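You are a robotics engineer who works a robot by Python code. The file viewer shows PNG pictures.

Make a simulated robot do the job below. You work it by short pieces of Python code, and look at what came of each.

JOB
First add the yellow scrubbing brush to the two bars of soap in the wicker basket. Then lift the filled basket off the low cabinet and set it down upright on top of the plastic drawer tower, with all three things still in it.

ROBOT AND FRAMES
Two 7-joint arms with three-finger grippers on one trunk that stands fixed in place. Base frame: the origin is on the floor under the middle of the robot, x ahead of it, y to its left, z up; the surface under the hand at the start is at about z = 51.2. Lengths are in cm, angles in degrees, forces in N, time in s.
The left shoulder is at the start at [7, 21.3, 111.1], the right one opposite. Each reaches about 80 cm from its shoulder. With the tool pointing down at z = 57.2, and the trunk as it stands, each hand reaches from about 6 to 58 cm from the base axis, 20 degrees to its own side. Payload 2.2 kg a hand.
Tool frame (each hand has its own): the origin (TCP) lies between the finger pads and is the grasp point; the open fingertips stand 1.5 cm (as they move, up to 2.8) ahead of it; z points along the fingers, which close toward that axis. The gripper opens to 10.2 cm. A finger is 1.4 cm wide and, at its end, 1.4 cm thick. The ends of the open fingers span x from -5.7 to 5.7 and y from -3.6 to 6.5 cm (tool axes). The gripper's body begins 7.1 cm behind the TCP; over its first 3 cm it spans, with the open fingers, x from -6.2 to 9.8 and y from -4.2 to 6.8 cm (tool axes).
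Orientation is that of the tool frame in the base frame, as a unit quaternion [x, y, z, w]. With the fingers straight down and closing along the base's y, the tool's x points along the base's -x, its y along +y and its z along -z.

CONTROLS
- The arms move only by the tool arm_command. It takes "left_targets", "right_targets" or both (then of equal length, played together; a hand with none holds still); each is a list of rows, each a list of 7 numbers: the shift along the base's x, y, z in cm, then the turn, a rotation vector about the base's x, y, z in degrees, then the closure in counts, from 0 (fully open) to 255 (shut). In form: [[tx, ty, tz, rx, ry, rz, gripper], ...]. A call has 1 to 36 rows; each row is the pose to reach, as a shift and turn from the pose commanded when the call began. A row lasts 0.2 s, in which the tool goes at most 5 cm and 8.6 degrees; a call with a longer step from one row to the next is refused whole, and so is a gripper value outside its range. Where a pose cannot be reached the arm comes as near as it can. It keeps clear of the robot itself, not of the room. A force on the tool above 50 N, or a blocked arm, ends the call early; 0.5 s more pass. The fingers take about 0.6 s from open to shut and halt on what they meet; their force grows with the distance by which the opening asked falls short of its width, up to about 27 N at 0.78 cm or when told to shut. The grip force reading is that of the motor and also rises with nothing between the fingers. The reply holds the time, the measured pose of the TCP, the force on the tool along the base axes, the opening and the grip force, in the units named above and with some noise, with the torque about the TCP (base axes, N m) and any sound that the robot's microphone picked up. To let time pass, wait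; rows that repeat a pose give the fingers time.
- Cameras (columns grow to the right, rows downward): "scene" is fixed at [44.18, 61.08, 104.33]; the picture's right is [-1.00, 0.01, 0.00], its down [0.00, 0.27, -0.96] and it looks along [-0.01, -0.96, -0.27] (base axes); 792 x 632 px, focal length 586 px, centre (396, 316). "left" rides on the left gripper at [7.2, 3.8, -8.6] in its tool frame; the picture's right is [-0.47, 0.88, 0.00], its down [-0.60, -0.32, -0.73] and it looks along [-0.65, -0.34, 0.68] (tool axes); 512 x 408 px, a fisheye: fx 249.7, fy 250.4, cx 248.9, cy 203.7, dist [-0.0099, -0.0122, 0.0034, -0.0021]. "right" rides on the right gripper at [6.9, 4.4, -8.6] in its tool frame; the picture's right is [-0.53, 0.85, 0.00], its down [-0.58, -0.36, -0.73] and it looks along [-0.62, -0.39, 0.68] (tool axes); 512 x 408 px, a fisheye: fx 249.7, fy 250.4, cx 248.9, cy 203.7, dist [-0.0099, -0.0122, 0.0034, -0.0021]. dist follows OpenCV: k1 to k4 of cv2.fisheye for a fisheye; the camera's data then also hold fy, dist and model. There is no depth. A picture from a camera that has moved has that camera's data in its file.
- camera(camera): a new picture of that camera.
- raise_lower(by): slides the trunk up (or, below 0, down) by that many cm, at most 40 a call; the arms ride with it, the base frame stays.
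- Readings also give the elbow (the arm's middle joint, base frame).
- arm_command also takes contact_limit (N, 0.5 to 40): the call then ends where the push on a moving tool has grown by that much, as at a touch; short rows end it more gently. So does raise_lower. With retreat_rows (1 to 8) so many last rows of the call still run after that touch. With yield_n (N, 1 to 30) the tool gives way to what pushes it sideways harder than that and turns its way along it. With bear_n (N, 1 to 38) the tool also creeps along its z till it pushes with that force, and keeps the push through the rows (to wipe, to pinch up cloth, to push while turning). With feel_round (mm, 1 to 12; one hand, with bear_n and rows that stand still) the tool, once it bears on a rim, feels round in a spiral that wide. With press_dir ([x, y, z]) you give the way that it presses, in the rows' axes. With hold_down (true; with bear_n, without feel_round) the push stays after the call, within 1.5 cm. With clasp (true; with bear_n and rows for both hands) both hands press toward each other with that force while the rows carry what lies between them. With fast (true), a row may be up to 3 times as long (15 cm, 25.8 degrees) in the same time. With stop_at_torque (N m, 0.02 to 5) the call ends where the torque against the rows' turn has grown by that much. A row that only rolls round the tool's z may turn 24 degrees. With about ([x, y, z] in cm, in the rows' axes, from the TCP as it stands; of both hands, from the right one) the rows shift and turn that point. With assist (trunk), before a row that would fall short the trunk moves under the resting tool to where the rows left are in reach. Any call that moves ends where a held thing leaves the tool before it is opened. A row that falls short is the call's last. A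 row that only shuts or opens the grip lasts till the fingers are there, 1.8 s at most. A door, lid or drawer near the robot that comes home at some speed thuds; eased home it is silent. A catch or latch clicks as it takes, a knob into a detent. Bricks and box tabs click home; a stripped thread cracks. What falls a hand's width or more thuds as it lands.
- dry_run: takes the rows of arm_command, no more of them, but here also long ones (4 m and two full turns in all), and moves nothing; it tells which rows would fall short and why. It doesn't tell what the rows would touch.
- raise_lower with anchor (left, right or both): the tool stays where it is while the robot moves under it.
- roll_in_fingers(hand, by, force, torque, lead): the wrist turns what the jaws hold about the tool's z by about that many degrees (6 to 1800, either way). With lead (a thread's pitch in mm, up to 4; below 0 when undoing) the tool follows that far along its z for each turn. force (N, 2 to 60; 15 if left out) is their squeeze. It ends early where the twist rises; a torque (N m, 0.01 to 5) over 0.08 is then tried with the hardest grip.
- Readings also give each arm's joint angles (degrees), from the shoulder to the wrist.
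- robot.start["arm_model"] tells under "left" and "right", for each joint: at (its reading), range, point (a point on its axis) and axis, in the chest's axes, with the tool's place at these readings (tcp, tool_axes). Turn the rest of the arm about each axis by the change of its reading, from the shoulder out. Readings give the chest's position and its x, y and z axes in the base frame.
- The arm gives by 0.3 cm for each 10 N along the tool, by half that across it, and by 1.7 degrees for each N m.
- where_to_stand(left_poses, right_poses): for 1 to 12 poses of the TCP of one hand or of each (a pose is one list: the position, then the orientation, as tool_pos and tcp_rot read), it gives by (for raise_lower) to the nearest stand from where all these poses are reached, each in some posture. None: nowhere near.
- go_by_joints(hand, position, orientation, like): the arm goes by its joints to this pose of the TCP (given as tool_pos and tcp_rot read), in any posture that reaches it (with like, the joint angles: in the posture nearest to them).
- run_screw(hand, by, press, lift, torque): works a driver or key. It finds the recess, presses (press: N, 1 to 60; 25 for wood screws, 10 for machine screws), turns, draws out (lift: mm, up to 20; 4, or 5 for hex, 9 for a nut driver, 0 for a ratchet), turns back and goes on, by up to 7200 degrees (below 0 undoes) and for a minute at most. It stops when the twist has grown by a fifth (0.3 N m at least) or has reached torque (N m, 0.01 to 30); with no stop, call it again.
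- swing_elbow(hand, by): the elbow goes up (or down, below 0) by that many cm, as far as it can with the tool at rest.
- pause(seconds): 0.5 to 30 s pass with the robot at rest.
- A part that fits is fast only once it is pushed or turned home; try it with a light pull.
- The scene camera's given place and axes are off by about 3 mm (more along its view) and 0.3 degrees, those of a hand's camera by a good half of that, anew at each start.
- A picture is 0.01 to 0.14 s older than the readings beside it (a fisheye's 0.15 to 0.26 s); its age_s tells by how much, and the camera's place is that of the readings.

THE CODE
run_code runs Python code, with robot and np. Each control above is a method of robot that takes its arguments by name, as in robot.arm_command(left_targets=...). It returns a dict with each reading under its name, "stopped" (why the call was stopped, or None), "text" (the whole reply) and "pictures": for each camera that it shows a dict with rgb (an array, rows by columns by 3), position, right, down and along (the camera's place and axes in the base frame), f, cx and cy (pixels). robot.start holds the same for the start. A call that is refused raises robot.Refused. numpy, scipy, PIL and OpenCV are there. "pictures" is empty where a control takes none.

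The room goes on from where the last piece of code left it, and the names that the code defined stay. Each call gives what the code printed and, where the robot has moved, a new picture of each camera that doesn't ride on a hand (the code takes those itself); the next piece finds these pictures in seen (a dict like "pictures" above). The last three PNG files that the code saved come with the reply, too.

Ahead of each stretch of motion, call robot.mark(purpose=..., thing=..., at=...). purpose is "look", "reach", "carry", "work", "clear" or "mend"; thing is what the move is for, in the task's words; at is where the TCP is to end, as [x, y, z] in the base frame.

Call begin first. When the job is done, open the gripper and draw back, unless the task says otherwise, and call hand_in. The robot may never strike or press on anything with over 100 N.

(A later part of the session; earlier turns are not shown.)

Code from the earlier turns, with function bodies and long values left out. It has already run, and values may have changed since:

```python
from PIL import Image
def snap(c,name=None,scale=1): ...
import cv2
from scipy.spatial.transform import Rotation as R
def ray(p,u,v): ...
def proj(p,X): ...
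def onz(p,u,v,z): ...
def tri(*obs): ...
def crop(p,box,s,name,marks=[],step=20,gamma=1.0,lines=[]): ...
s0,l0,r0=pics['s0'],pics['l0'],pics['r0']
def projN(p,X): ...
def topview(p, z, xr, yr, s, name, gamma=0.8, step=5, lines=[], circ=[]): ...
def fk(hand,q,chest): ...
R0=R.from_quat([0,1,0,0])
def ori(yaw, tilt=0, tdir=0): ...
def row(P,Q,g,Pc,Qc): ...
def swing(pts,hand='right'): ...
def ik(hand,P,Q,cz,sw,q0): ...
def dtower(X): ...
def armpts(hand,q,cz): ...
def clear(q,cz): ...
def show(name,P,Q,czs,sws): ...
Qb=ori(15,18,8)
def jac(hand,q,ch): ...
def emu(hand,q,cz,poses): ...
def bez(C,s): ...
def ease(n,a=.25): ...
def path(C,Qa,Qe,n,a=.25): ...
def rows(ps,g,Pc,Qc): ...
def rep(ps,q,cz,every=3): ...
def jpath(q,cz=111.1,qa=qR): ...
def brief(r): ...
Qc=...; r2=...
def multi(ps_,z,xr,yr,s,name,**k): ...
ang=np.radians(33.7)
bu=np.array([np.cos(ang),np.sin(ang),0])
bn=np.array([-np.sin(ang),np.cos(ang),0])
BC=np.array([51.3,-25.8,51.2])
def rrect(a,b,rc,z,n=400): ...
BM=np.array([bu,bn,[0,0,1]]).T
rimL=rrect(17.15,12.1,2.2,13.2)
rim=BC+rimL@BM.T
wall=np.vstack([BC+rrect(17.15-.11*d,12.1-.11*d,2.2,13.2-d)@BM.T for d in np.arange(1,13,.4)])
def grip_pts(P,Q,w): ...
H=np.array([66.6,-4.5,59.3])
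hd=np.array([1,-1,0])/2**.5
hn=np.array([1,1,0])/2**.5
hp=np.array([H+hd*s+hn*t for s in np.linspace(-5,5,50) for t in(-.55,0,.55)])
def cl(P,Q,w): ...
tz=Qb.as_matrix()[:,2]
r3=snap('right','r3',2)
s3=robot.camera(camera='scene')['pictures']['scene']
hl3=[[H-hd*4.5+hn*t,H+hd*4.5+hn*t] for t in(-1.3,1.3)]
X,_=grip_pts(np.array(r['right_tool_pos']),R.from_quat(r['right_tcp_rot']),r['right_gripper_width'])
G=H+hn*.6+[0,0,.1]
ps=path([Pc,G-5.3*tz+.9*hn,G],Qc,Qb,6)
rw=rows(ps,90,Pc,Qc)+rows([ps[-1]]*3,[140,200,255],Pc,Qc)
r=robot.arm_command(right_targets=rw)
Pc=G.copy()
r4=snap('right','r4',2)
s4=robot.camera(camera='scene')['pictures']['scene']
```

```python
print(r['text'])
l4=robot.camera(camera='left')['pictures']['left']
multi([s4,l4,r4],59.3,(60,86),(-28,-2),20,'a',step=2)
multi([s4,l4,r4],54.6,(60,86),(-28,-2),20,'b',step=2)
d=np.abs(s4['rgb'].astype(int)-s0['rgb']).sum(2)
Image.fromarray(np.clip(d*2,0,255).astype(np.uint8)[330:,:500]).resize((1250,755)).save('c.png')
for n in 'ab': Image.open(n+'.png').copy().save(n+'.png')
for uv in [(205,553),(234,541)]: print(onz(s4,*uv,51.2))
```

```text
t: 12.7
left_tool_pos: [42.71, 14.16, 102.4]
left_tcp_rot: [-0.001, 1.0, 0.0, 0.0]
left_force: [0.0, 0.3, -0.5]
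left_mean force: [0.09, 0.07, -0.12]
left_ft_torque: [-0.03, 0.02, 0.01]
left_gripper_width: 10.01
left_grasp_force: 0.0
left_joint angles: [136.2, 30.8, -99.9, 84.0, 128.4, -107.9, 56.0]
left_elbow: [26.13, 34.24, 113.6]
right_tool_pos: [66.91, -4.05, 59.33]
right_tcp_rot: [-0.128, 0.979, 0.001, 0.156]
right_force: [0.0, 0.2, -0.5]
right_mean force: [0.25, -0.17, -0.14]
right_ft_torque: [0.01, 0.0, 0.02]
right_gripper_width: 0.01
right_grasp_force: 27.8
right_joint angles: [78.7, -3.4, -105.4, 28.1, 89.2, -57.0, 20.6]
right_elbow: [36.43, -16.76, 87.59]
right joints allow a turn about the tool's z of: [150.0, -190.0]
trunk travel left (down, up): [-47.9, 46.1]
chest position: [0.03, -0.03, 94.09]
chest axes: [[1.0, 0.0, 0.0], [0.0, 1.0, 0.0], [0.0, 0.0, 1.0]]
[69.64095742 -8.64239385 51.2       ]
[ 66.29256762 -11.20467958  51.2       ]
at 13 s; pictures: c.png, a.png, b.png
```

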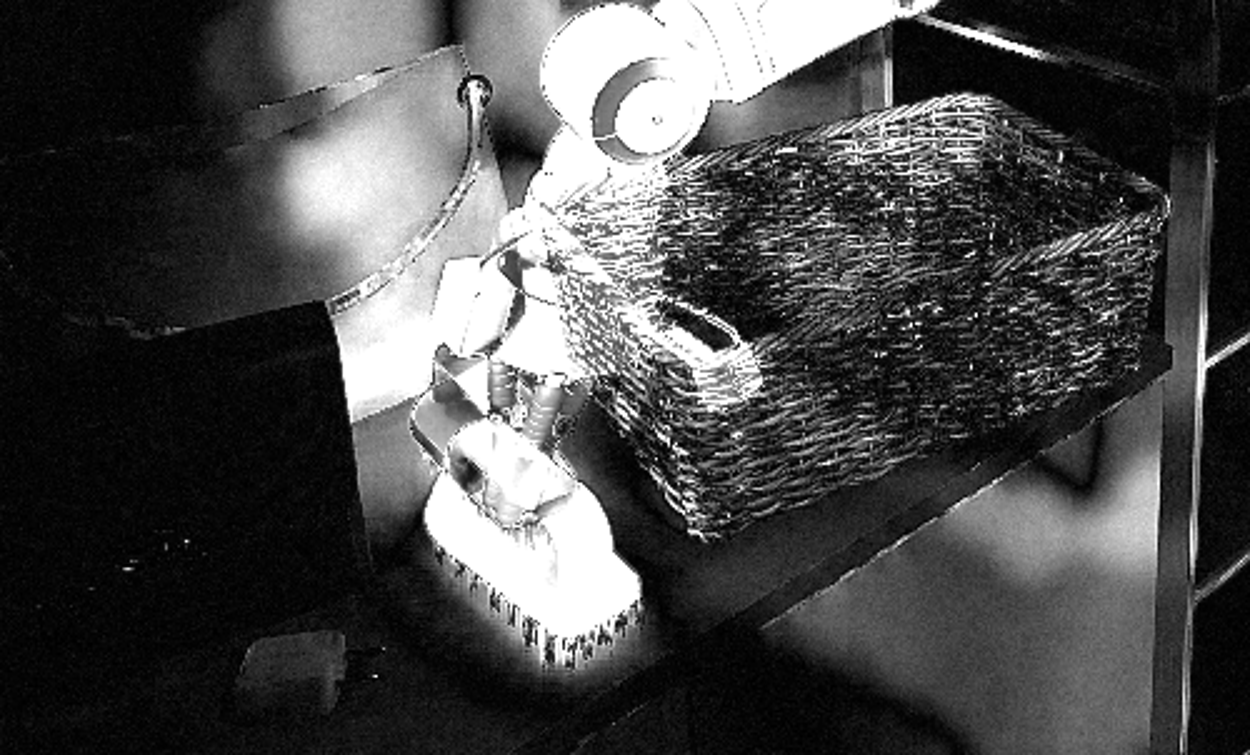

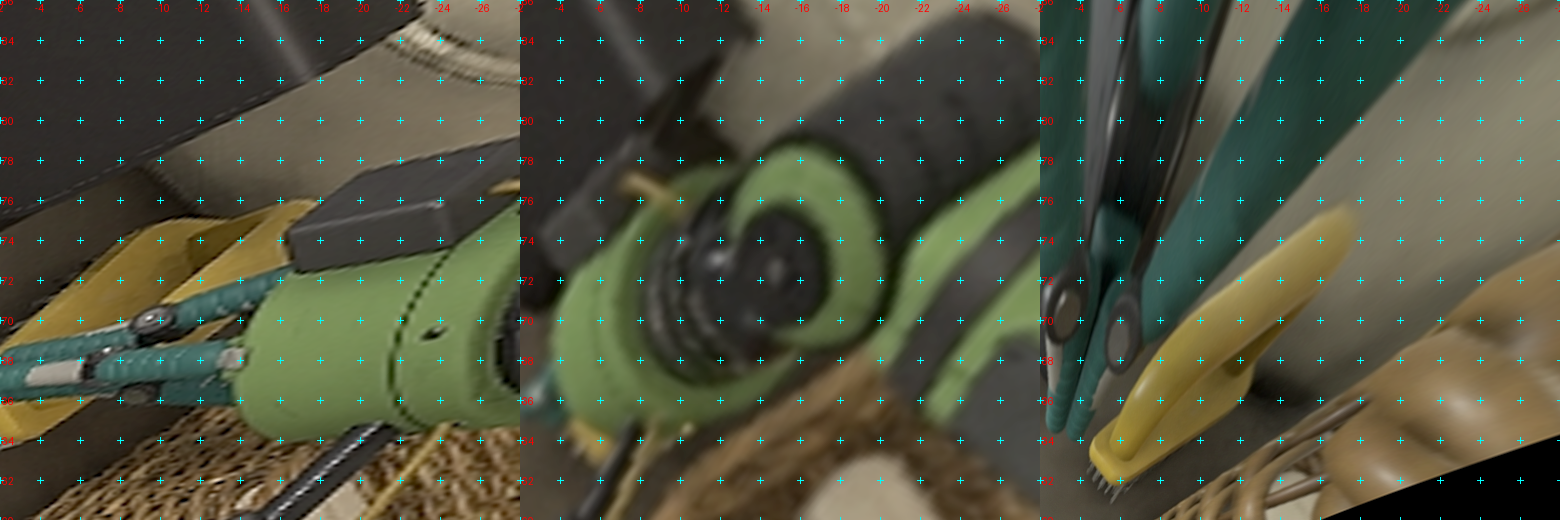

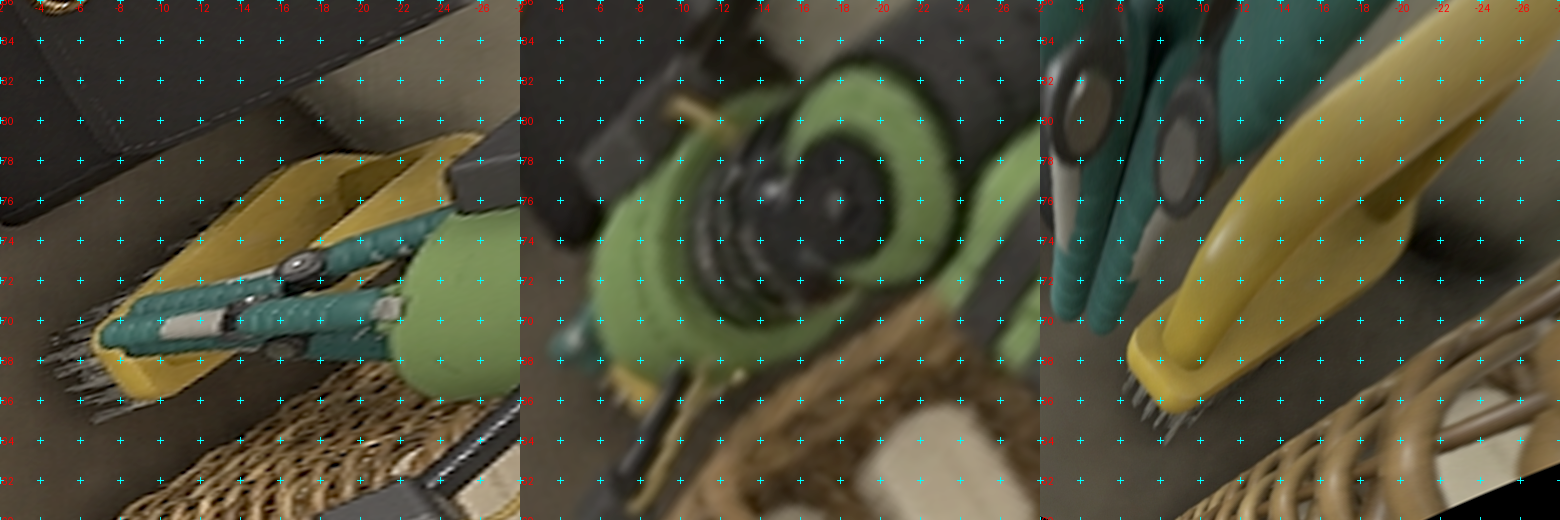

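```python
def shift(a,b,box):
    g=lambda p:cv2.cvtColor(p['rgb'],cv2.COLOR_RGB2GRAY).astype(np.float32)
    A=g(a)[box[1]:box[3],box[0]:box[2]];B=g(b)[box[1]-8:box[3]+8,box[0]-8:box[2]+8]
    A=cv2.resize(A,None,fx=4,fy=4,interpolation=cv2.INTER_CUBIC);B=cv2.resize(B,None,fx=4,fy=4,interpolation=cv2.INTER_CUBIC)
    m=cv2.matchTemplate(B,A,cv2.TM_CCOEFF_NORMED);_,mx,_,l=cv2.minMaxLoc(m)
    return (l[0]/4-8,l[1]/4-8,round(mx,2))
for nm,box in dict(bA=(275,500,310,535),bD=(425,425,460,465),bC=(365,370,405,400),bag=(170,345,205,380),black=(35,535,80,565),ch=(92,580,155,622)).items():
    print(nm,shift(s0,s3,box),shift(s0,s4,box))
def ymask(p):
    h=cv2.cvtColor(p['rgb'],cv2.COLOR_RGB2HSV)
    return (h[...,0]>=20)&(h[...,0]<=32)&(h[...,1]>110)&(h[...,2]>60)
def brush_lines(c,a,dz=0):
    d=np.array([np.cos(np.radians(a)),np.sin(np.radians(a)),0]);n=np.array([-d[1],d[0],0]);c=np.array([c[0],c[1],dz])
    T=lambda s,t,z:c+d*s+n*t+[0,0,z]
    base=[T(*q,54.3) for q in [(-6.6,-2.2),(-6.6,2.2),(-6,2.6),(4.5,2.6),(6.5,1.8),(8.8,0),(6.5,-1.8),(4.5,-2.6),(-6,-2.6),(-6.6,-2.2)]]
    hs=[[T(s,t,z) for s,z in [(-5.2,54.7),(-5.2,57.5),(-4.6,58.8),(-3.3,59.3),(3.8,59.3),(5.1,58.8),(5.7,57.5),(5.7,54.7)]] for t in(-1.3,1.3)]
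    return [base]+hs
L0=brush_lines(H,-45);L1=brush_lines([71.6,-13.9],-52)
crop(s0,(155,480,275,610),5,'/tmp/1',lines=L0);crop(r3,(170,0,320,162),4,'/tmp/2',lines=L0)
crop(s4,(145,440,265,570),5,'/tmp/3',lines=L1);crop(r4,(90,100,240,262),4,'/tmp/4',lines=L1)
W=Image.new('RGB',(1200,1300))
for i in range(4): W.paste(Image.open(f'/tmp/{i+1}.png'),((i%2)*600,(i//2)*650))
import os
for i in range(4): os.remove(f'/tmp/{i+1}.png')
W.save('a.png')
```

```text
bA (0.0, 0.0, 0.98) (0.0, 0.0, 0.95)
bD (0.0, 0.0, 0.9) (0.0, 0.0, 0.9)
bC (0.0, 0.0, 0.92) (0.0, 0.0, 0.75)
bag (0.0, 0.0, 0.55) (0.0, 0.0, 0.56)
black (0.0, 0.0, 1.0) (0.0, 0.0, 1.0)
ch (0.0, 0.0, 1.0) (0.0, 0.0, 1.0)
at 13 s; pictures: a.png
```

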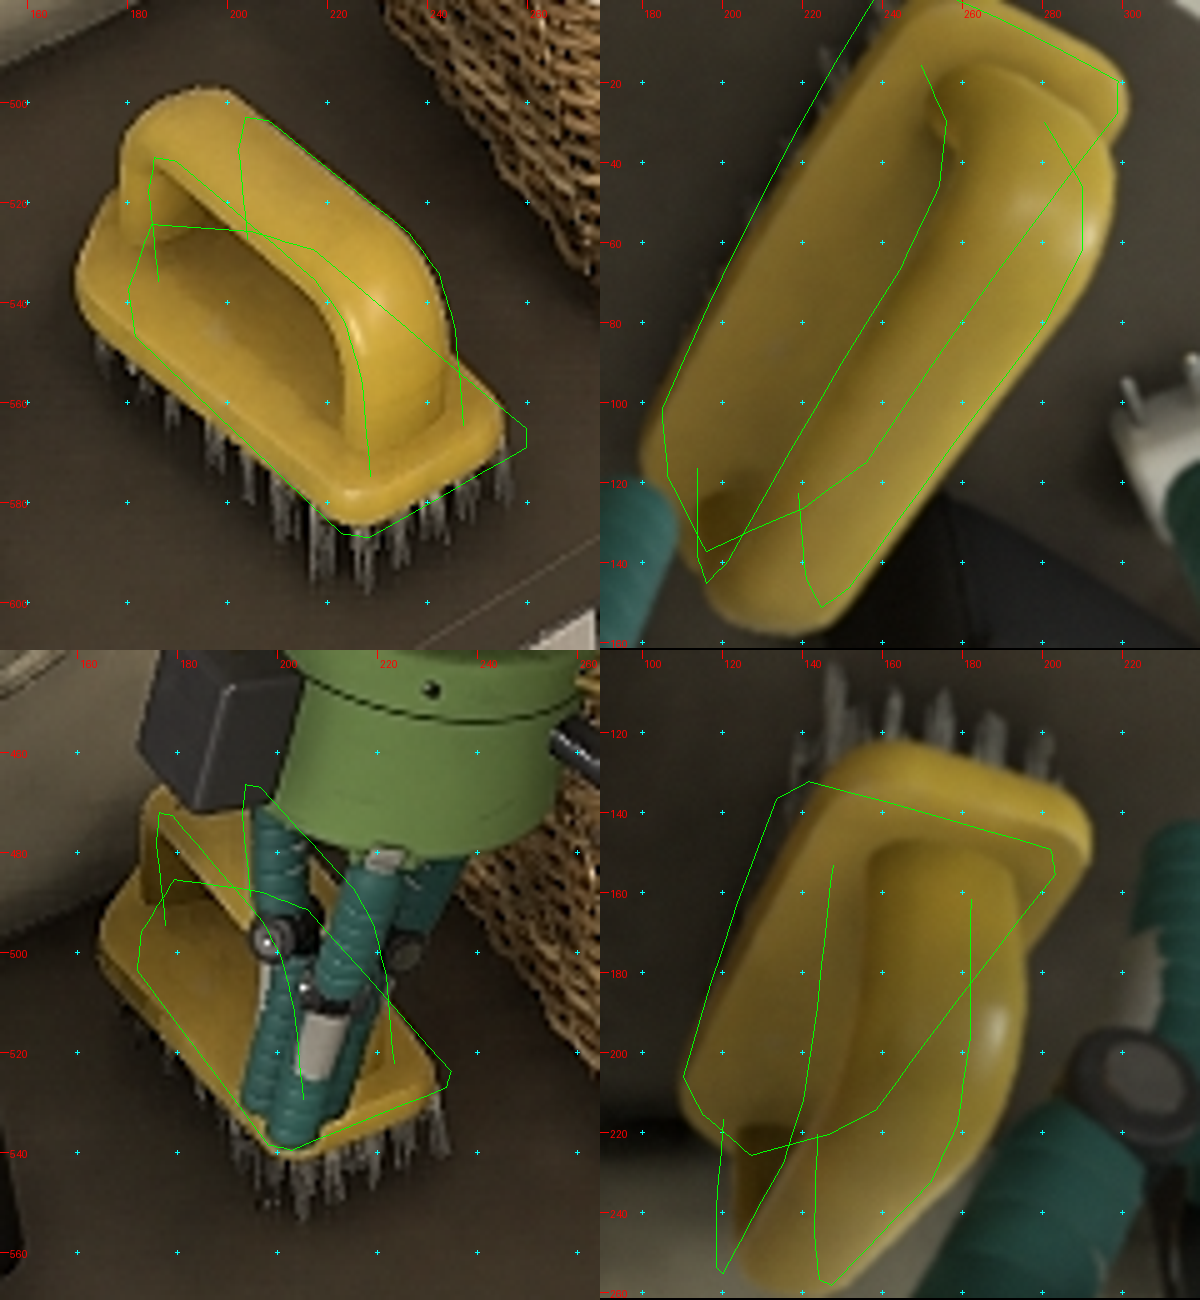

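```python
from scipy.optimize import minimize
def brush_parts(sh,pose):
    hw,ht,hz,hl,rb,s0_,w0,s1_,w1,s2_,zt,zb=sh
    a=np.radians(pose[2]);d=np.array([np.cos(a),np.sin(a),0]);n=np.array([-d[1],d[0],0]);c=np.array([pose[0],pose[1],0])
    M=np.array([d,n,[0,0,1]])
    half=[(s0_,w0-.7),(s0_+.2,w0-.2),(s0_+.7,w0),(s1_-.6,w1),(s1_+.6,w1-.35),(s2_-.2,.5),(s2_,0)]
    poly=np.array(half+[(s,-t) for s,t in half[::-1]])
    k=np.array([.975,.93])
    base=np.vstack([np.c_[poly*k,np.full(len(poly),zt)],np.c_[poly,np.full(len(poly),zt-.3)],np.c_[poly,np.full(len(poly),zb+.3)],np.c_[poly*k,np.full(len(poly),zb)]])
    cl_=[(-hl,zt,-1,0)]+[(-hl+rb-rb*np.cos(t),hz-rb+rb*np.sin(t),-np.cos(t),np.sin(t)) for t in np.linspace(0,np.pi/2,5)]
    cl_+=[(-s,z,-a_,b_) for s,z,a_,b_ in cl_[::-1]]
    t=np.linspace(0,2*np.pi,16,endpoint=False);se=lambda x:np.sign(x)*np.abs(x)**.8
    rings=[np.c_[s+a_*ht*se(np.sin(t)),hw*se(np.cos(t)),z+b_*ht*se(np.sin(t))] for s,z,a_,b_ in cl_]
    return [base@M+c]+[np.vstack([a_,b_])@M+c for a_,b_ in zip(rings[:-1],rings[1:])]
def rend(p,parts,box,s,off):
    im=np.zeros(((box[3]-box[1])*s,(box[2]-box[0])*s),np.uint8)
    for X in parts:
        u,v=projN(p,X);P=np.c_[(u+off[0]+.5-box[0])*s-.5,(v+off[1]+.5-box[1])*s-.5]
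        cv2.fillConvexPoly(im,cv2.convexHull((P*16).round().astype(np.int32)),1,shift=4)
    return im
def view(p,box,s,off,occ=None):
    a=cv2.resize(p['rgb'][box[1]:box[3],box[0]:box[2]],None,fx=s,fy=s,interpolation=cv2.INTER_CUBIC)
    h=cv2.cvtColor(a,cv2.COLOR_RGB2HSV);m=(h[...,0]>=17)&(h[...,0]<=32)&(h[...,1]>125)
    n,lab,stt,_=cv2.connectedComponentsWithStats(m.astype(np.uint8));m=lab==1+stt[1:,4].argmax()
    from scipy.ndimage import binary_fill_holes
    m=binary_fill_holes(m);val=np.ones(m.shape,np.uint8)
    val[cv2.dilate(((h[...,0]>50)&(h[...,0]<100)&(h[...,1]>50)).astype(np.uint8),np.ones((7,7)))>0]=0
    if occ is not None: cv2.fillPoly(val,[((np.array(occ)-box[:2])*s).astype(np.int32)],0)
    return dict(p=p,box=box,s=s,off=off,a=a,m=m,val=val>0)
oS=(-2,0);oR=(4,0)
V0=[view(s0,(160,490,262,592),4,oS),view(r3,(170,0,306,162),2,oR),view(r2,(184,0,260,68),3,(2,0))]
V1=[view(s4,(155,460,235,550),4,oS,occ=[(170,440),(172,462),(184,472),(194,472),(190,535),(205,540),(213,532),(226,507),(240,500),(240,440)]),view(r4,(100,112,220,268),2,oR)]
V1[0]['m']=(lambda h:(h[...,0]>=17)&(h[...,0]<=32)&(h[...,1]>125))(cv2.cvtColor(V1[0]['a'],cv2.COLOR_RGB2HSV))
def cost(x):
    e=0
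    for V,pose in ((V0,x[12:15]),(V1,x[15:18])):
        parts=brush_parts(x[:12],pose)
        for v in V: e+=((rend(v['p'],parts,v['box'],v['s'],v['off'])!=v['m'])&v['val']).sum()
    return e
x0=np.array([1.3,.7,59.3,5.6,2.3,-7,2.3,5,3,8.5,54.7,53.3, 67,-4.9,-45, 72.2,-14,-50])
sc=np.array([.2]*14+[1,.2,.2,1]);x=x0.copy();best=cost(x);rng=np.random.default_rng(0)
import time;t0=time.time();k=0
while time.time()-t0<25:
    y=x+sc*rng.normal(size=18)*(rng.random(18)<.25)*rng.choice([1,.4,.15]);c=cost(y);k+=1
    if c<best: x,best=y,c
print(k,best,x.round(2));bx=x
W=Image.new('RGB',(1000,800))
for i,v in enumerate(V0+V1):
    m=rend(v['p'],brush_parts(x[:12],x[12:15] if i<3 else x[15:]),v['box'],v['s'],v['off']);a=v['a'].copy()
    a[cv2.Canny(m*255,50,100)>0]=(0,255,0);W.paste(Image.fromarray(a),[(0,0),(420,0),(720,0),(0,420),(420,420)][i])
W.save('a.png')
```

```text
8232 14569 [  1.49   0.46  59.19   6.28   2.45  -7.41   2.32   5.3    3.4    8.95  55.41  54.04  67.1   -5.17 -44.67  71.44 -13.58 -51.12]
at 13 s; pictures: a.png
```

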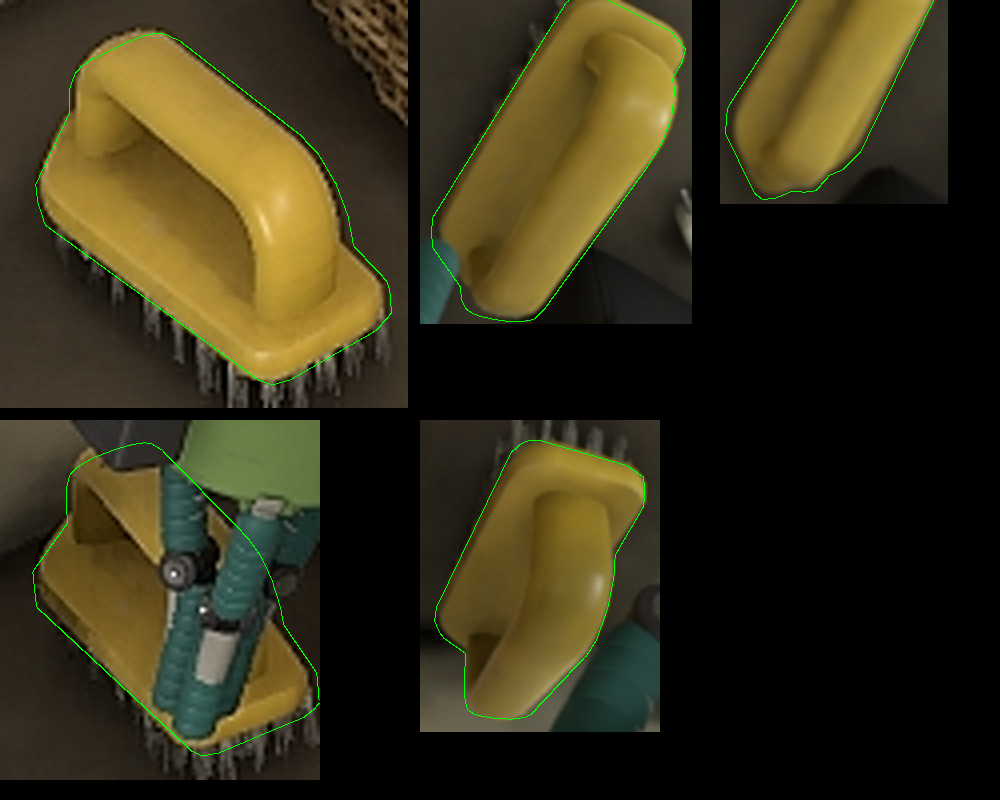

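```python
H2=np.array([71.5,-13.6,59.25]);a2=-51.
def brush_frame(a):
    d=np.array([np.cos(np.radians(a)),np.sin(np.radians(a)),0]);return d,np.array([-d[1],d[0],0])
hd,hn=brush_frame(a2)
hp=np.array([H2+hd*s+hn*t+[0,0,z] for s,z in [(s,0) for s in np.linspace(-4.5,4.5,40)]+[(sg*6.1,z) for sg in(-1,1) for z in np.linspace(-4,-1,10)]+[(-5.4,-.4),(5.4,-.4)] for t in(-.65,0,.65)])
def grasp_ori(a,inpl,acr,psi=120):
    d,n=brush_frame(a)
    return R.from_rotvec(d*np.radians(acr))*R.from_rotvec(-n*np.radians(inpl))*R.from_euler('z',a+psi,degrees=True)*R0
for inpl,acr in((20,7),(20,8),(18,9),(22,7)):
    Q2=grasp_ori(a2,inpl,acr);tz=Q2.apply([0,0,1]);G2=H2-1.3*hd-.7*hn+[0,0,.25]
    W_=G2-21.35*tz
    X,_=grip_pts(G2,Q2,4.1)
    print(inpl,acr,tz.round(2),G2.round(2),'reach',[np.linalg.norm(W_-[7,-21.33,z]).round(2) for z in(81,83,86)],'tips',(X[[9,27,45]]+.4*tz)[:,2].round(2))
Q2=grasp_ori(a2,20,8);tz=Q2.apply([0,0,1])
for d in (7,6,5,4,3,2,1,0): print(d,cl(G2-d*tz,Q2,6.8))
pre2=G2-6.5*tz
ps=path([Pc,Pc+[0,0,8],pre2],Qc,Q2,10)
gs=[255,255,255,255,230,190,150,110,80,80]
for (P,Q),g in zip(ps,gs): print(P.round(1),cl(P,Q,10*(1-g/255)))
print(robot.dry_run(right_targets=rows(ps,gs,Pc,Qc))['text'])
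qR=np.array(r['right_joint angles']);rep(ps,qR,94.1)
print(robot.dry_run(right_targets=rows(ps+[(pre2+[0,0,11],Q2),(G2+[0,0,11],Q2)],80,Pc,Qc))['text'])
```

```text
20 7 [ 0.3  -0.19 -0.93] [ 70.14 -13.03  59.5 ] reach [np.float64(58.01), np.float64(58.1), np.float64(58.36)] tips [55.95 57.26 57.56]
20 8 [ 0.32 -0.18 -0.93] [ 70.14 -13.03  59.5 ] reach [np.float64(57.7), np.float64(57.8), np.float64(58.06)] tips [55.93 57.31 57.54]
18 9 [ 0.31 -0.15 -0.94] [ 70.14 -13.03  59.5 ] reach [np.float64(57.68), np.float64(57.76), np.float64(58.02)] tips [55.96 57.33 57.42]
22 7 [ 0.32 -0.22 -0.92] [ 70.14 -13.03  59.5 ] reach [np.float64(57.74), np.float64(57.84), np.float64(58.12)] tips [55.9  57.29 57.67]
7 {'rim': 0.9, 'wall': 1.48, 'handle': 3.13, 'low': 61.92}
6 {'rim': 0.42, 'wall': 1.47, 'handle': 2.27, 'low': 60.99}
5 {'rim': 0.27, 'wall': 0.98, 'handle': 1.5, 'low': 60.06}
4 {'rim': 0.41, 'wall': 0.84, 'handle': 0.9, 'low': 59.13}
3 {'rim': 0.56, 'wall': 0.98, 'handle': 0.6, 'low': 58.2}
2 {'rim': 0.72, 'wall': 1.13, 'handle': 0.6, 'low': 57.26}
1 {'rim': 0.88, 'wall': 1.29, 'handle': 0.6, 'low': 56.33}
0 {'rim': 0.77, 'wall': 1.44, 'handle': 0.59, 'low': 55.4}
[67.  -4.1 59.7] {'rim': 1.77, 'wall': 2.71, 'handle': 2.58, 'low': 56.74}
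[67.  -4.1 60.7] {'rim': 2.47, 'wall': 3.39, 'handle': 2.45, 'low': 57.73}
[67.1 -4.4 62.2] {'rim': 3.25, 'wall': 4.32, 'handle': 2.46, 'low': 59.28}
[67.1 -5.  63.7] {'rim': 3.76, 'wall': 5.01, 'handle': 2.84, 'low': 60.75}
[67.3 -6.  64.9] {'rim': 4.12, 'wall': 5.01, 'handle': 2.83, 'low': 61.73}
[67.5 -7.5 65.7] {'rim': 3.71, 'wall': 4.44, 'handle': 2.85, 'low': 62.12}
[67.7 -9.  65.9] {'rim': 2.9, 'wall': 3.49, 'handle': 3.1, 'low': 62.08}
[ 67.9 -10.6  65.8] {'rim': 1.85, 'wall': 2.69, 'handle': 2.66, 'low': 61.78}
[ 68.  -11.5  65.6] {'rim': 0.87, 'wall': 1.7, 'handle': 2.74, 'low': 61.53}
[ 68.1 -11.8  65.5] {'rim': 0.64, 'wall': 1.47, 'handle': 2.71, 'low': 61.45}
every row is in reach
   0 [67. -4. 60.] [  79.   -4. -105.   27.   89.  -57.   19.] elb [ 36. -16.  88.] sw 12.0 [13.1, 22.1] 0.01
   3 [67. -5. 64.] [  84.   -4. -107.   30.   89.  -64.    3.] elb [ 37. -17.  90.] sw 14.0 [13.2, 19.7] 0.0
   6 [68. -9. 66.] [  87.    1. -109.   36.   87.  -67.  -16.] elb [ 37. -19.  92.] sw 18.0 [12.0, 20.5] 0.01
   9 [ 68. -12.  66.] [  88.    4. -111.   39.   85.  -67.  -27.] elb [ 37. -21.  92.] sw 20.0 [11.0, 22.1] 0.0
every row is in reach
at 13 s; pictures: scene
```

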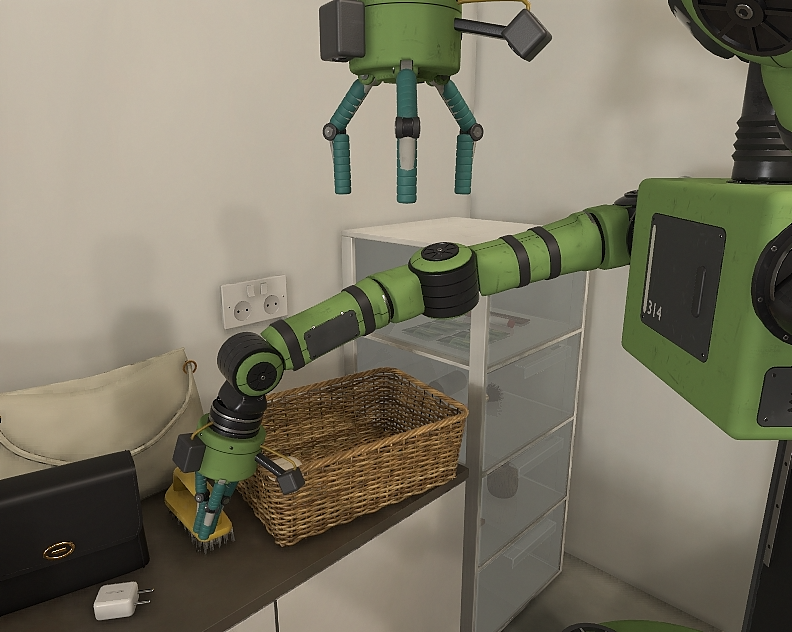

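```python
G2=H2-1.3*hd-.7*hn+[0,0,.45]
pre2=G2-6.3*tz+.7*hn
ps=path([Pc,Pc+[0,0,8],pre2],Qc,Q2,10)
robot.mark(purpose='mend',thing='yellow scrubbing brush',at=[float(v) for v in G2])
r=robot.arm_command(right_targets=rows(ps,gs,Pc,Qc))
def rb(r): print({k:v for k,v in r.items() if k not in('pictures','text','chest axes') and not k.startswith('left')})
rb(r);Pc,Qc=ps[-1]
if r['stopped'] is None:
    r=robot.raise_lower(by=-11,anchor='right');rb(r)
r5=snap('right','r5',2);s5=robot.camera(camera='scene')['pictures']['scene']
hl5=[[H2-hd*4+hn*t,H2+hd*4+hn*t] for t in(-1.35,1.35)]
X,_=grip_pts(np.array(r['right_tool_pos']),R.from_quat(r['right_tcp_rot']),r['right_gripper_width'])
crop(r5,(90,0,420,300),4,'r5',lines=hl5+[list(rim[::4])],marks=list(X[:54:3]),gamma=.8)
crop(s5,(120,340,340,570),5,'b',lines=hl5,marks=list(X[:54:3]))
```

```text
{'stopped': None, 't': 15.3, 'right_tool_pos': [68.55, -11.46, 65.62], 'right_tcp_rot': [-0.547, 0.816, -0.167, 0.082], 'right_force': [-0.6, -0.6, 0.4], 'right_ft_torque': [0.01, 0.02, 0.04], 'right_gripper_width': 6.68, 'right_grasp_force': 0.1, 'right_joint angles': [87.5, 1.1, -112.5, 33.8, 87.2, -66.2, -29.8], 'right_elbow': [37.1, -19.02, 91.71], "right joints allow a turn about the tool's z of": [200.0, -140.0], 'trunk travel left (down, up)': [-47.9, 46.1], 'chest position': [0.04, -0.02, 94.09]}
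{'stopped': None, 't': 17.5, 'right_tool_pos': [68.54, -11.51, 65.61], 'right_tcp_rot': [-0.546, 0.817, -0.167, 0.082], 'right_force': [0.1, -0.1, -0.1], 'right_ft_torque': [0.02, 0.02, -0.02], 'right_gripper_width': 6.68, 'right_grasp_force': 0.1, 'right_joint angles': [98.7, 3.7, -109.1, 39.1, 90.3, -76.2, -31.2], 'right_elbow': [37.14, -20.74, 87.03], 'trunk travel left (down, up)': [-36.9, 57.1], 'chest position': [-0.07, -0.07, 83.17]}
r5 {'position': array([ 59.42, -14.72,  72.59]), 'right': array([-0.5224,  0.7853, -0.3322]), 'down': array([0.3088, 0.5374, 0.7848]), 'along': array([ 0.7949,  0.3074, -0.5232]), 'f': 249.7, 'cx': 248.9, 'cy': 203.7, 'fy': 250.4, 'dist': array([-0.0099, -0.0122,  0.0034, -0.0021]), 'model': 'fisheye', 'age_s': 0.219}
at 18 s; pictures: scene, r5.png, b.png
```

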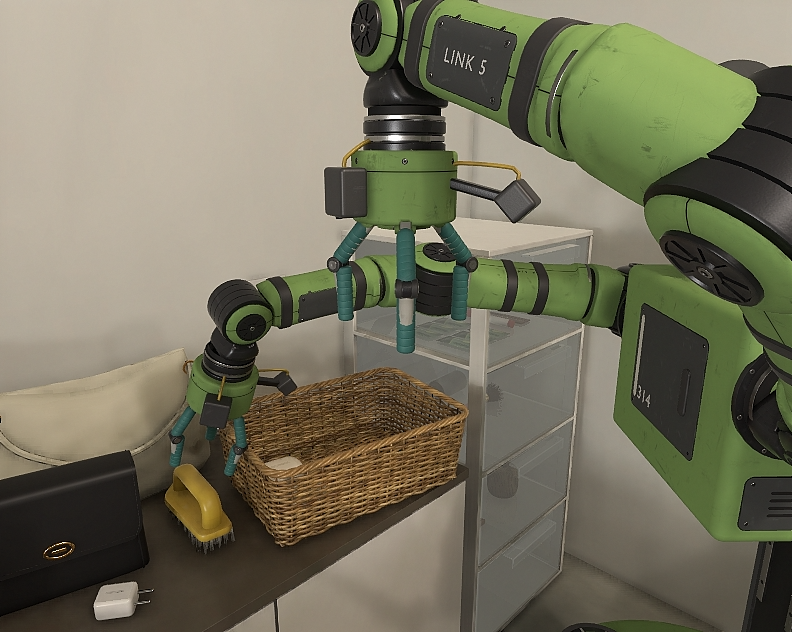

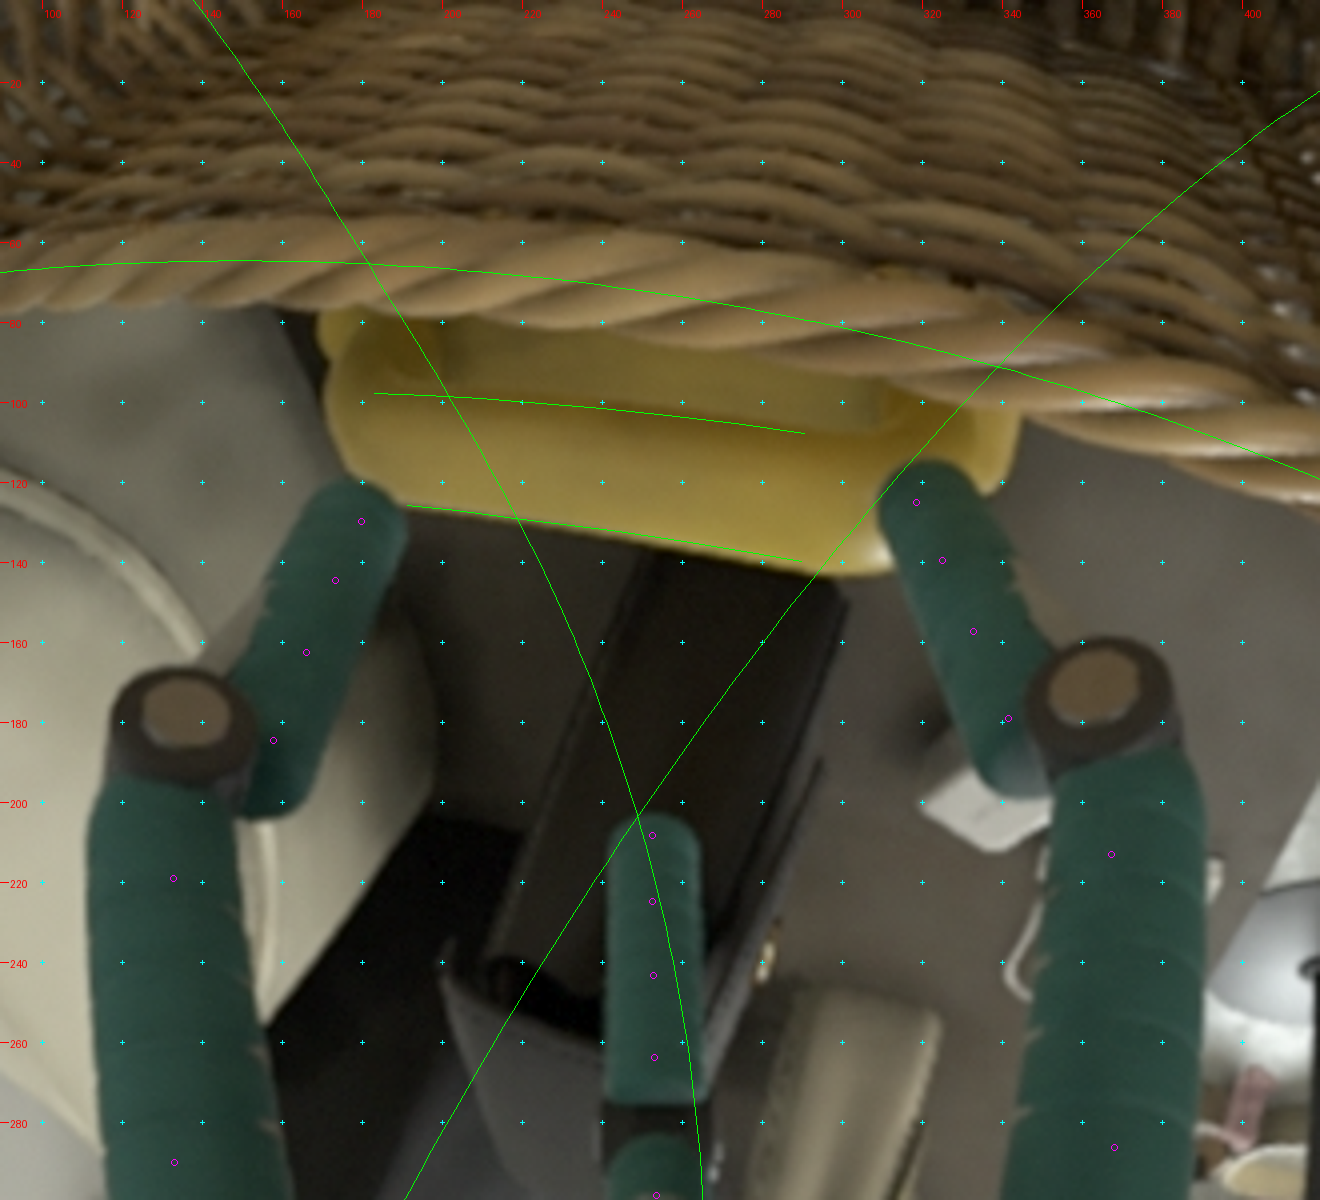

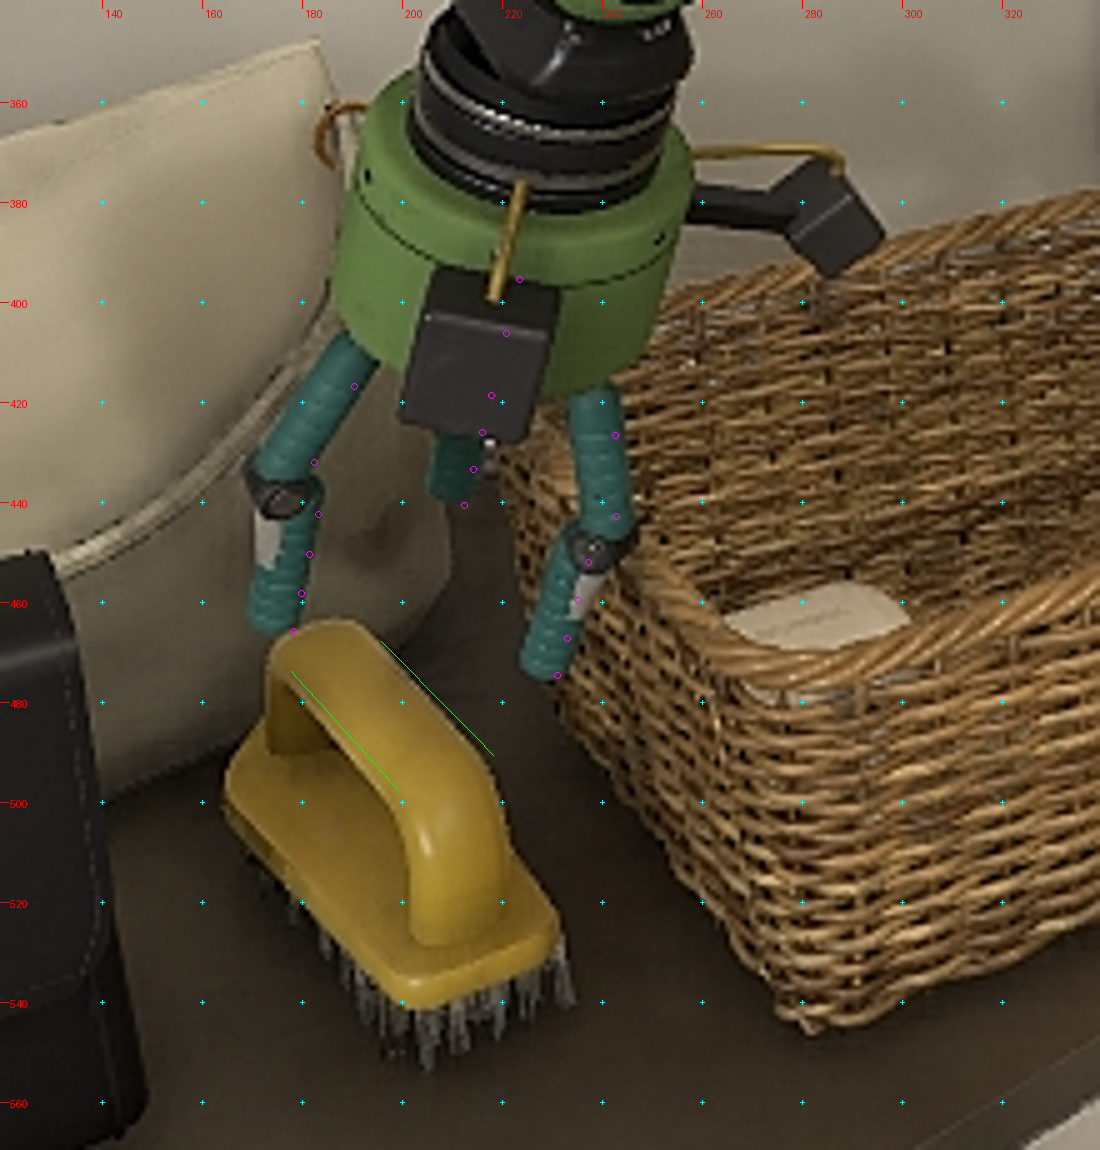

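```python
ps=path([Pc,G2-3.5*tz+.1*hn,G2],Qc,Q2,6)
r=robot.arm_command(right_targets=rows(ps,80,Pc,Qc),contact_limit=4);rb(r)
if r['stopped'] is None:
    Pc=G2.copy()
    s6=robot.camera(camera='scene')['pictures']['scene'];sh=shift(s5,s6,(195,528,238,556));print(sh)
    if abs(sh[0])+abs(sh[1])<1:
        r=robot.arm_command(right_targets=[[0,0,0,0,0,0,g] for g in (105,130)]);rb(r)
r6=snap('right','r6',2);s6=robot.camera(camera='scene')['pictures']['scene'];print(shift(s5,s6,(195,528,238,556)))
crop(s6,(120,370,340,570),5,'b',lines=hl5)
```

```text
{'stopped': None, 't': 20.5, 'right_tool_pos': [69.98, -13.01, 59.7], 'right_tcp_rot': [-0.546, 0.817, -0.166, 0.081], 'right_force': [-0.1, 0.4, -0.7], 'right_ft_torque': [0.0, -0.01, -0.01], 'right_gripper_width': 6.68, 'right_grasp_force': 0.0, 'right_joint angles': [90.7, 0.7, -108.5, 28.6, 87.9, -70.8, -36.5], 'right_elbow': [37.2, -18.97, 82.83], "right joints allow a turn about the tool's z of": [210.0, -130.0], 'trunk travel left (down, up)': [-36.9, 57.1], 'chest position': [-0.06, -0.07, 83.17]}
(0.0, 0.0, 1.0)
{'stopped': None, 't': 21.5, 'right_tool_pos': [69.91, -13.07, 59.71], 'right_tcp_rot': [-0.546, 0.817, -0.166, 0.081], 'right_force': [0.2, 0.1, 0.3], 'right_mean force': [-0.1, -0.01, 0.18], 'right_ft_torque': [-0.03, 0.01, -0.01], 'right_gripper_width': 4.71, 'right_grasp_force': 0.0, 'right_joint angles': [90.8, 1.0, -108.5, 28.8, 87.9, -70.7, -36.5], 'right_elbow': [36.96, -19.12, 82.72], "right joints allow a turn about the tool's z of": [210.0, -130.0], 'trunk travel left (down, up)': [-36.9, 57.1], 'chest position': [-0.07, -0.07, 83.17]}
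r6 {'position': array([ 60.81, -16.17,  66.4 ]), 'right': array([-0.5238,  0.784 , -0.3333]), 'down': array([0.3091, 0.5396, 0.7831]), 'along': array([ 0.7937,  0.3072, -0.525 ]), 'f': 249.7, 'cx': 248.9, 'cy': 203.7, 'fy': 250.4, 'dist': array([-0.0099, -0.0122,  0.0034, -0.0021]), 'model': 'fisheye', 'age_s': 0.219}
(0.0, 0.0, 1.0)
at 22 s; pictures: scene, r6.png, b.png
```

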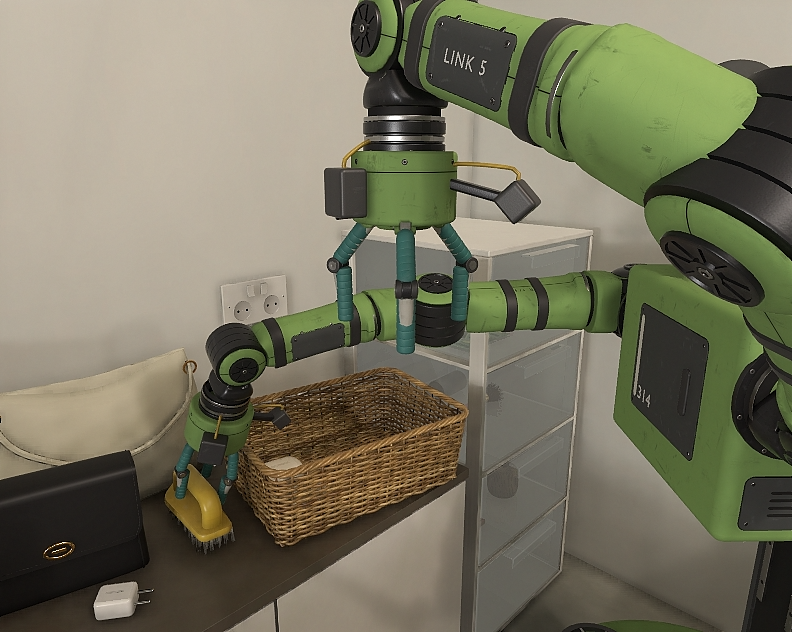

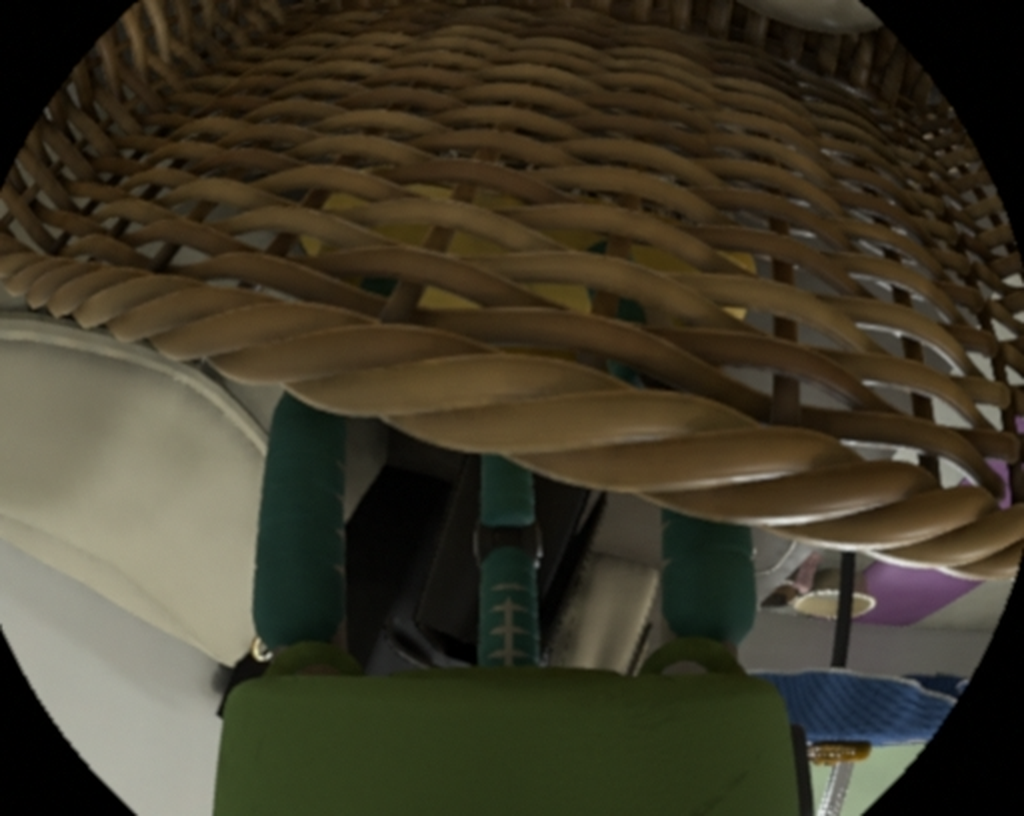

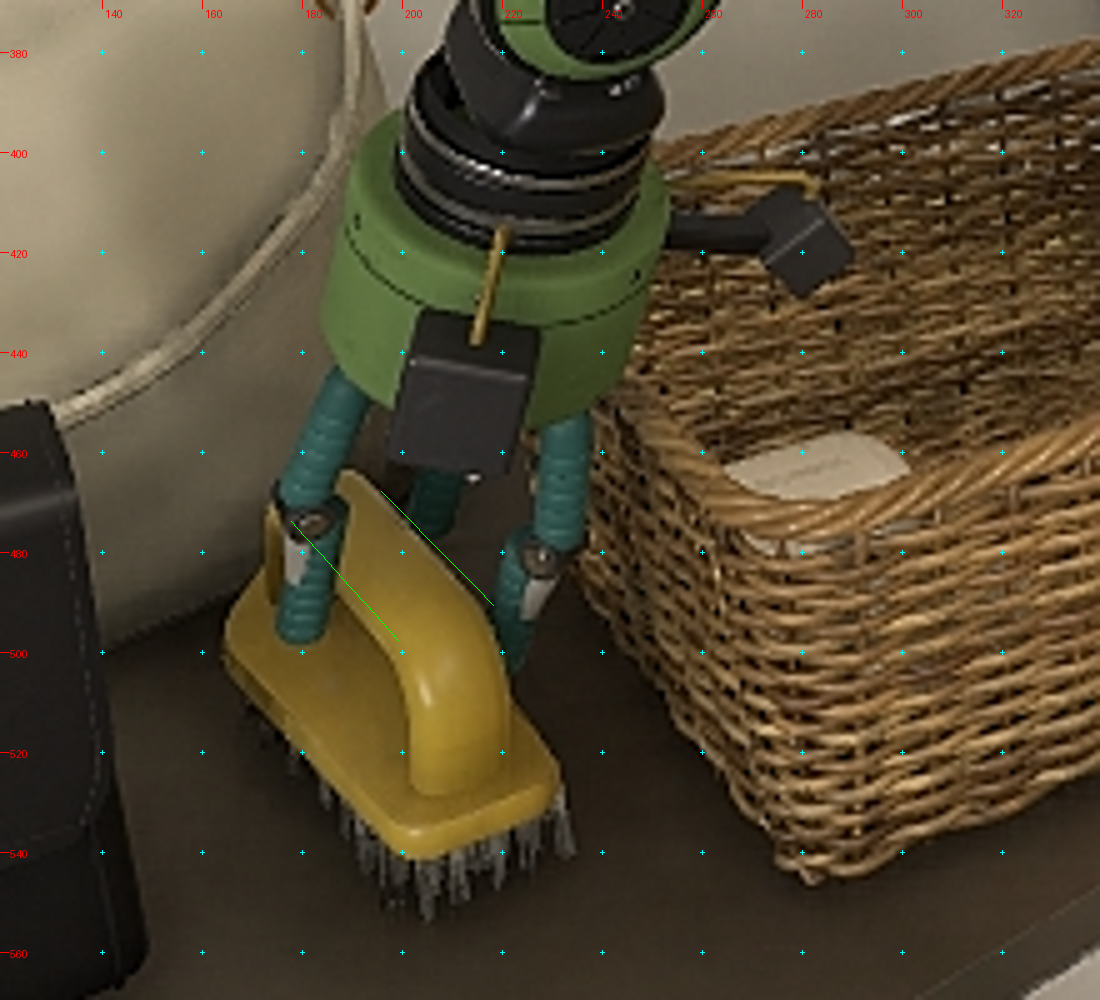

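```python
g=130
for g in (142,150,158,166,174):
    r=robot.arm_command(right_targets=[[0,0,0,0,0,0,g]])
    s7=robot.camera(camera='scene')['pictures']['scene'];sh=shift(s5,s7,(195,528,238,556))
    print(g,r['t'],r['right_gripper_width'],r['right_grasp_force'],r['right_force'],r['right_ft_torque'],sh)
    if r['right_grasp_force']>3 or abs(sh[0])+abs(sh[1])>4 or sh[2]<.7: break
crop(s7,(120,370,340,570),5,'b',lines=hl5)
```

```text
142 22.1 4.32 0.0 [-0.1, 0.2, 0.5] [0.0, 0.0, -0.02] (0.0, 0.0, 1.0)
150 22.7 3.98 0.1 [0.7, -0.7, 0.8] [0.0, -0.01, -0.03] (0.5, -0.25, 0.95)
158 23.3 3.75 2.4 [0.4, 0.2, 0.1] [0.0, 0.02, 0.02] (2.0, -1.0, 0.95)
166 23.9 3.63 12.0 [1.3, 0.8, 0.5] [-0.01, -0.01, -0.04] (2.0, -1.25, 0.95)
at 24 s; pictures: scene, b.png
```

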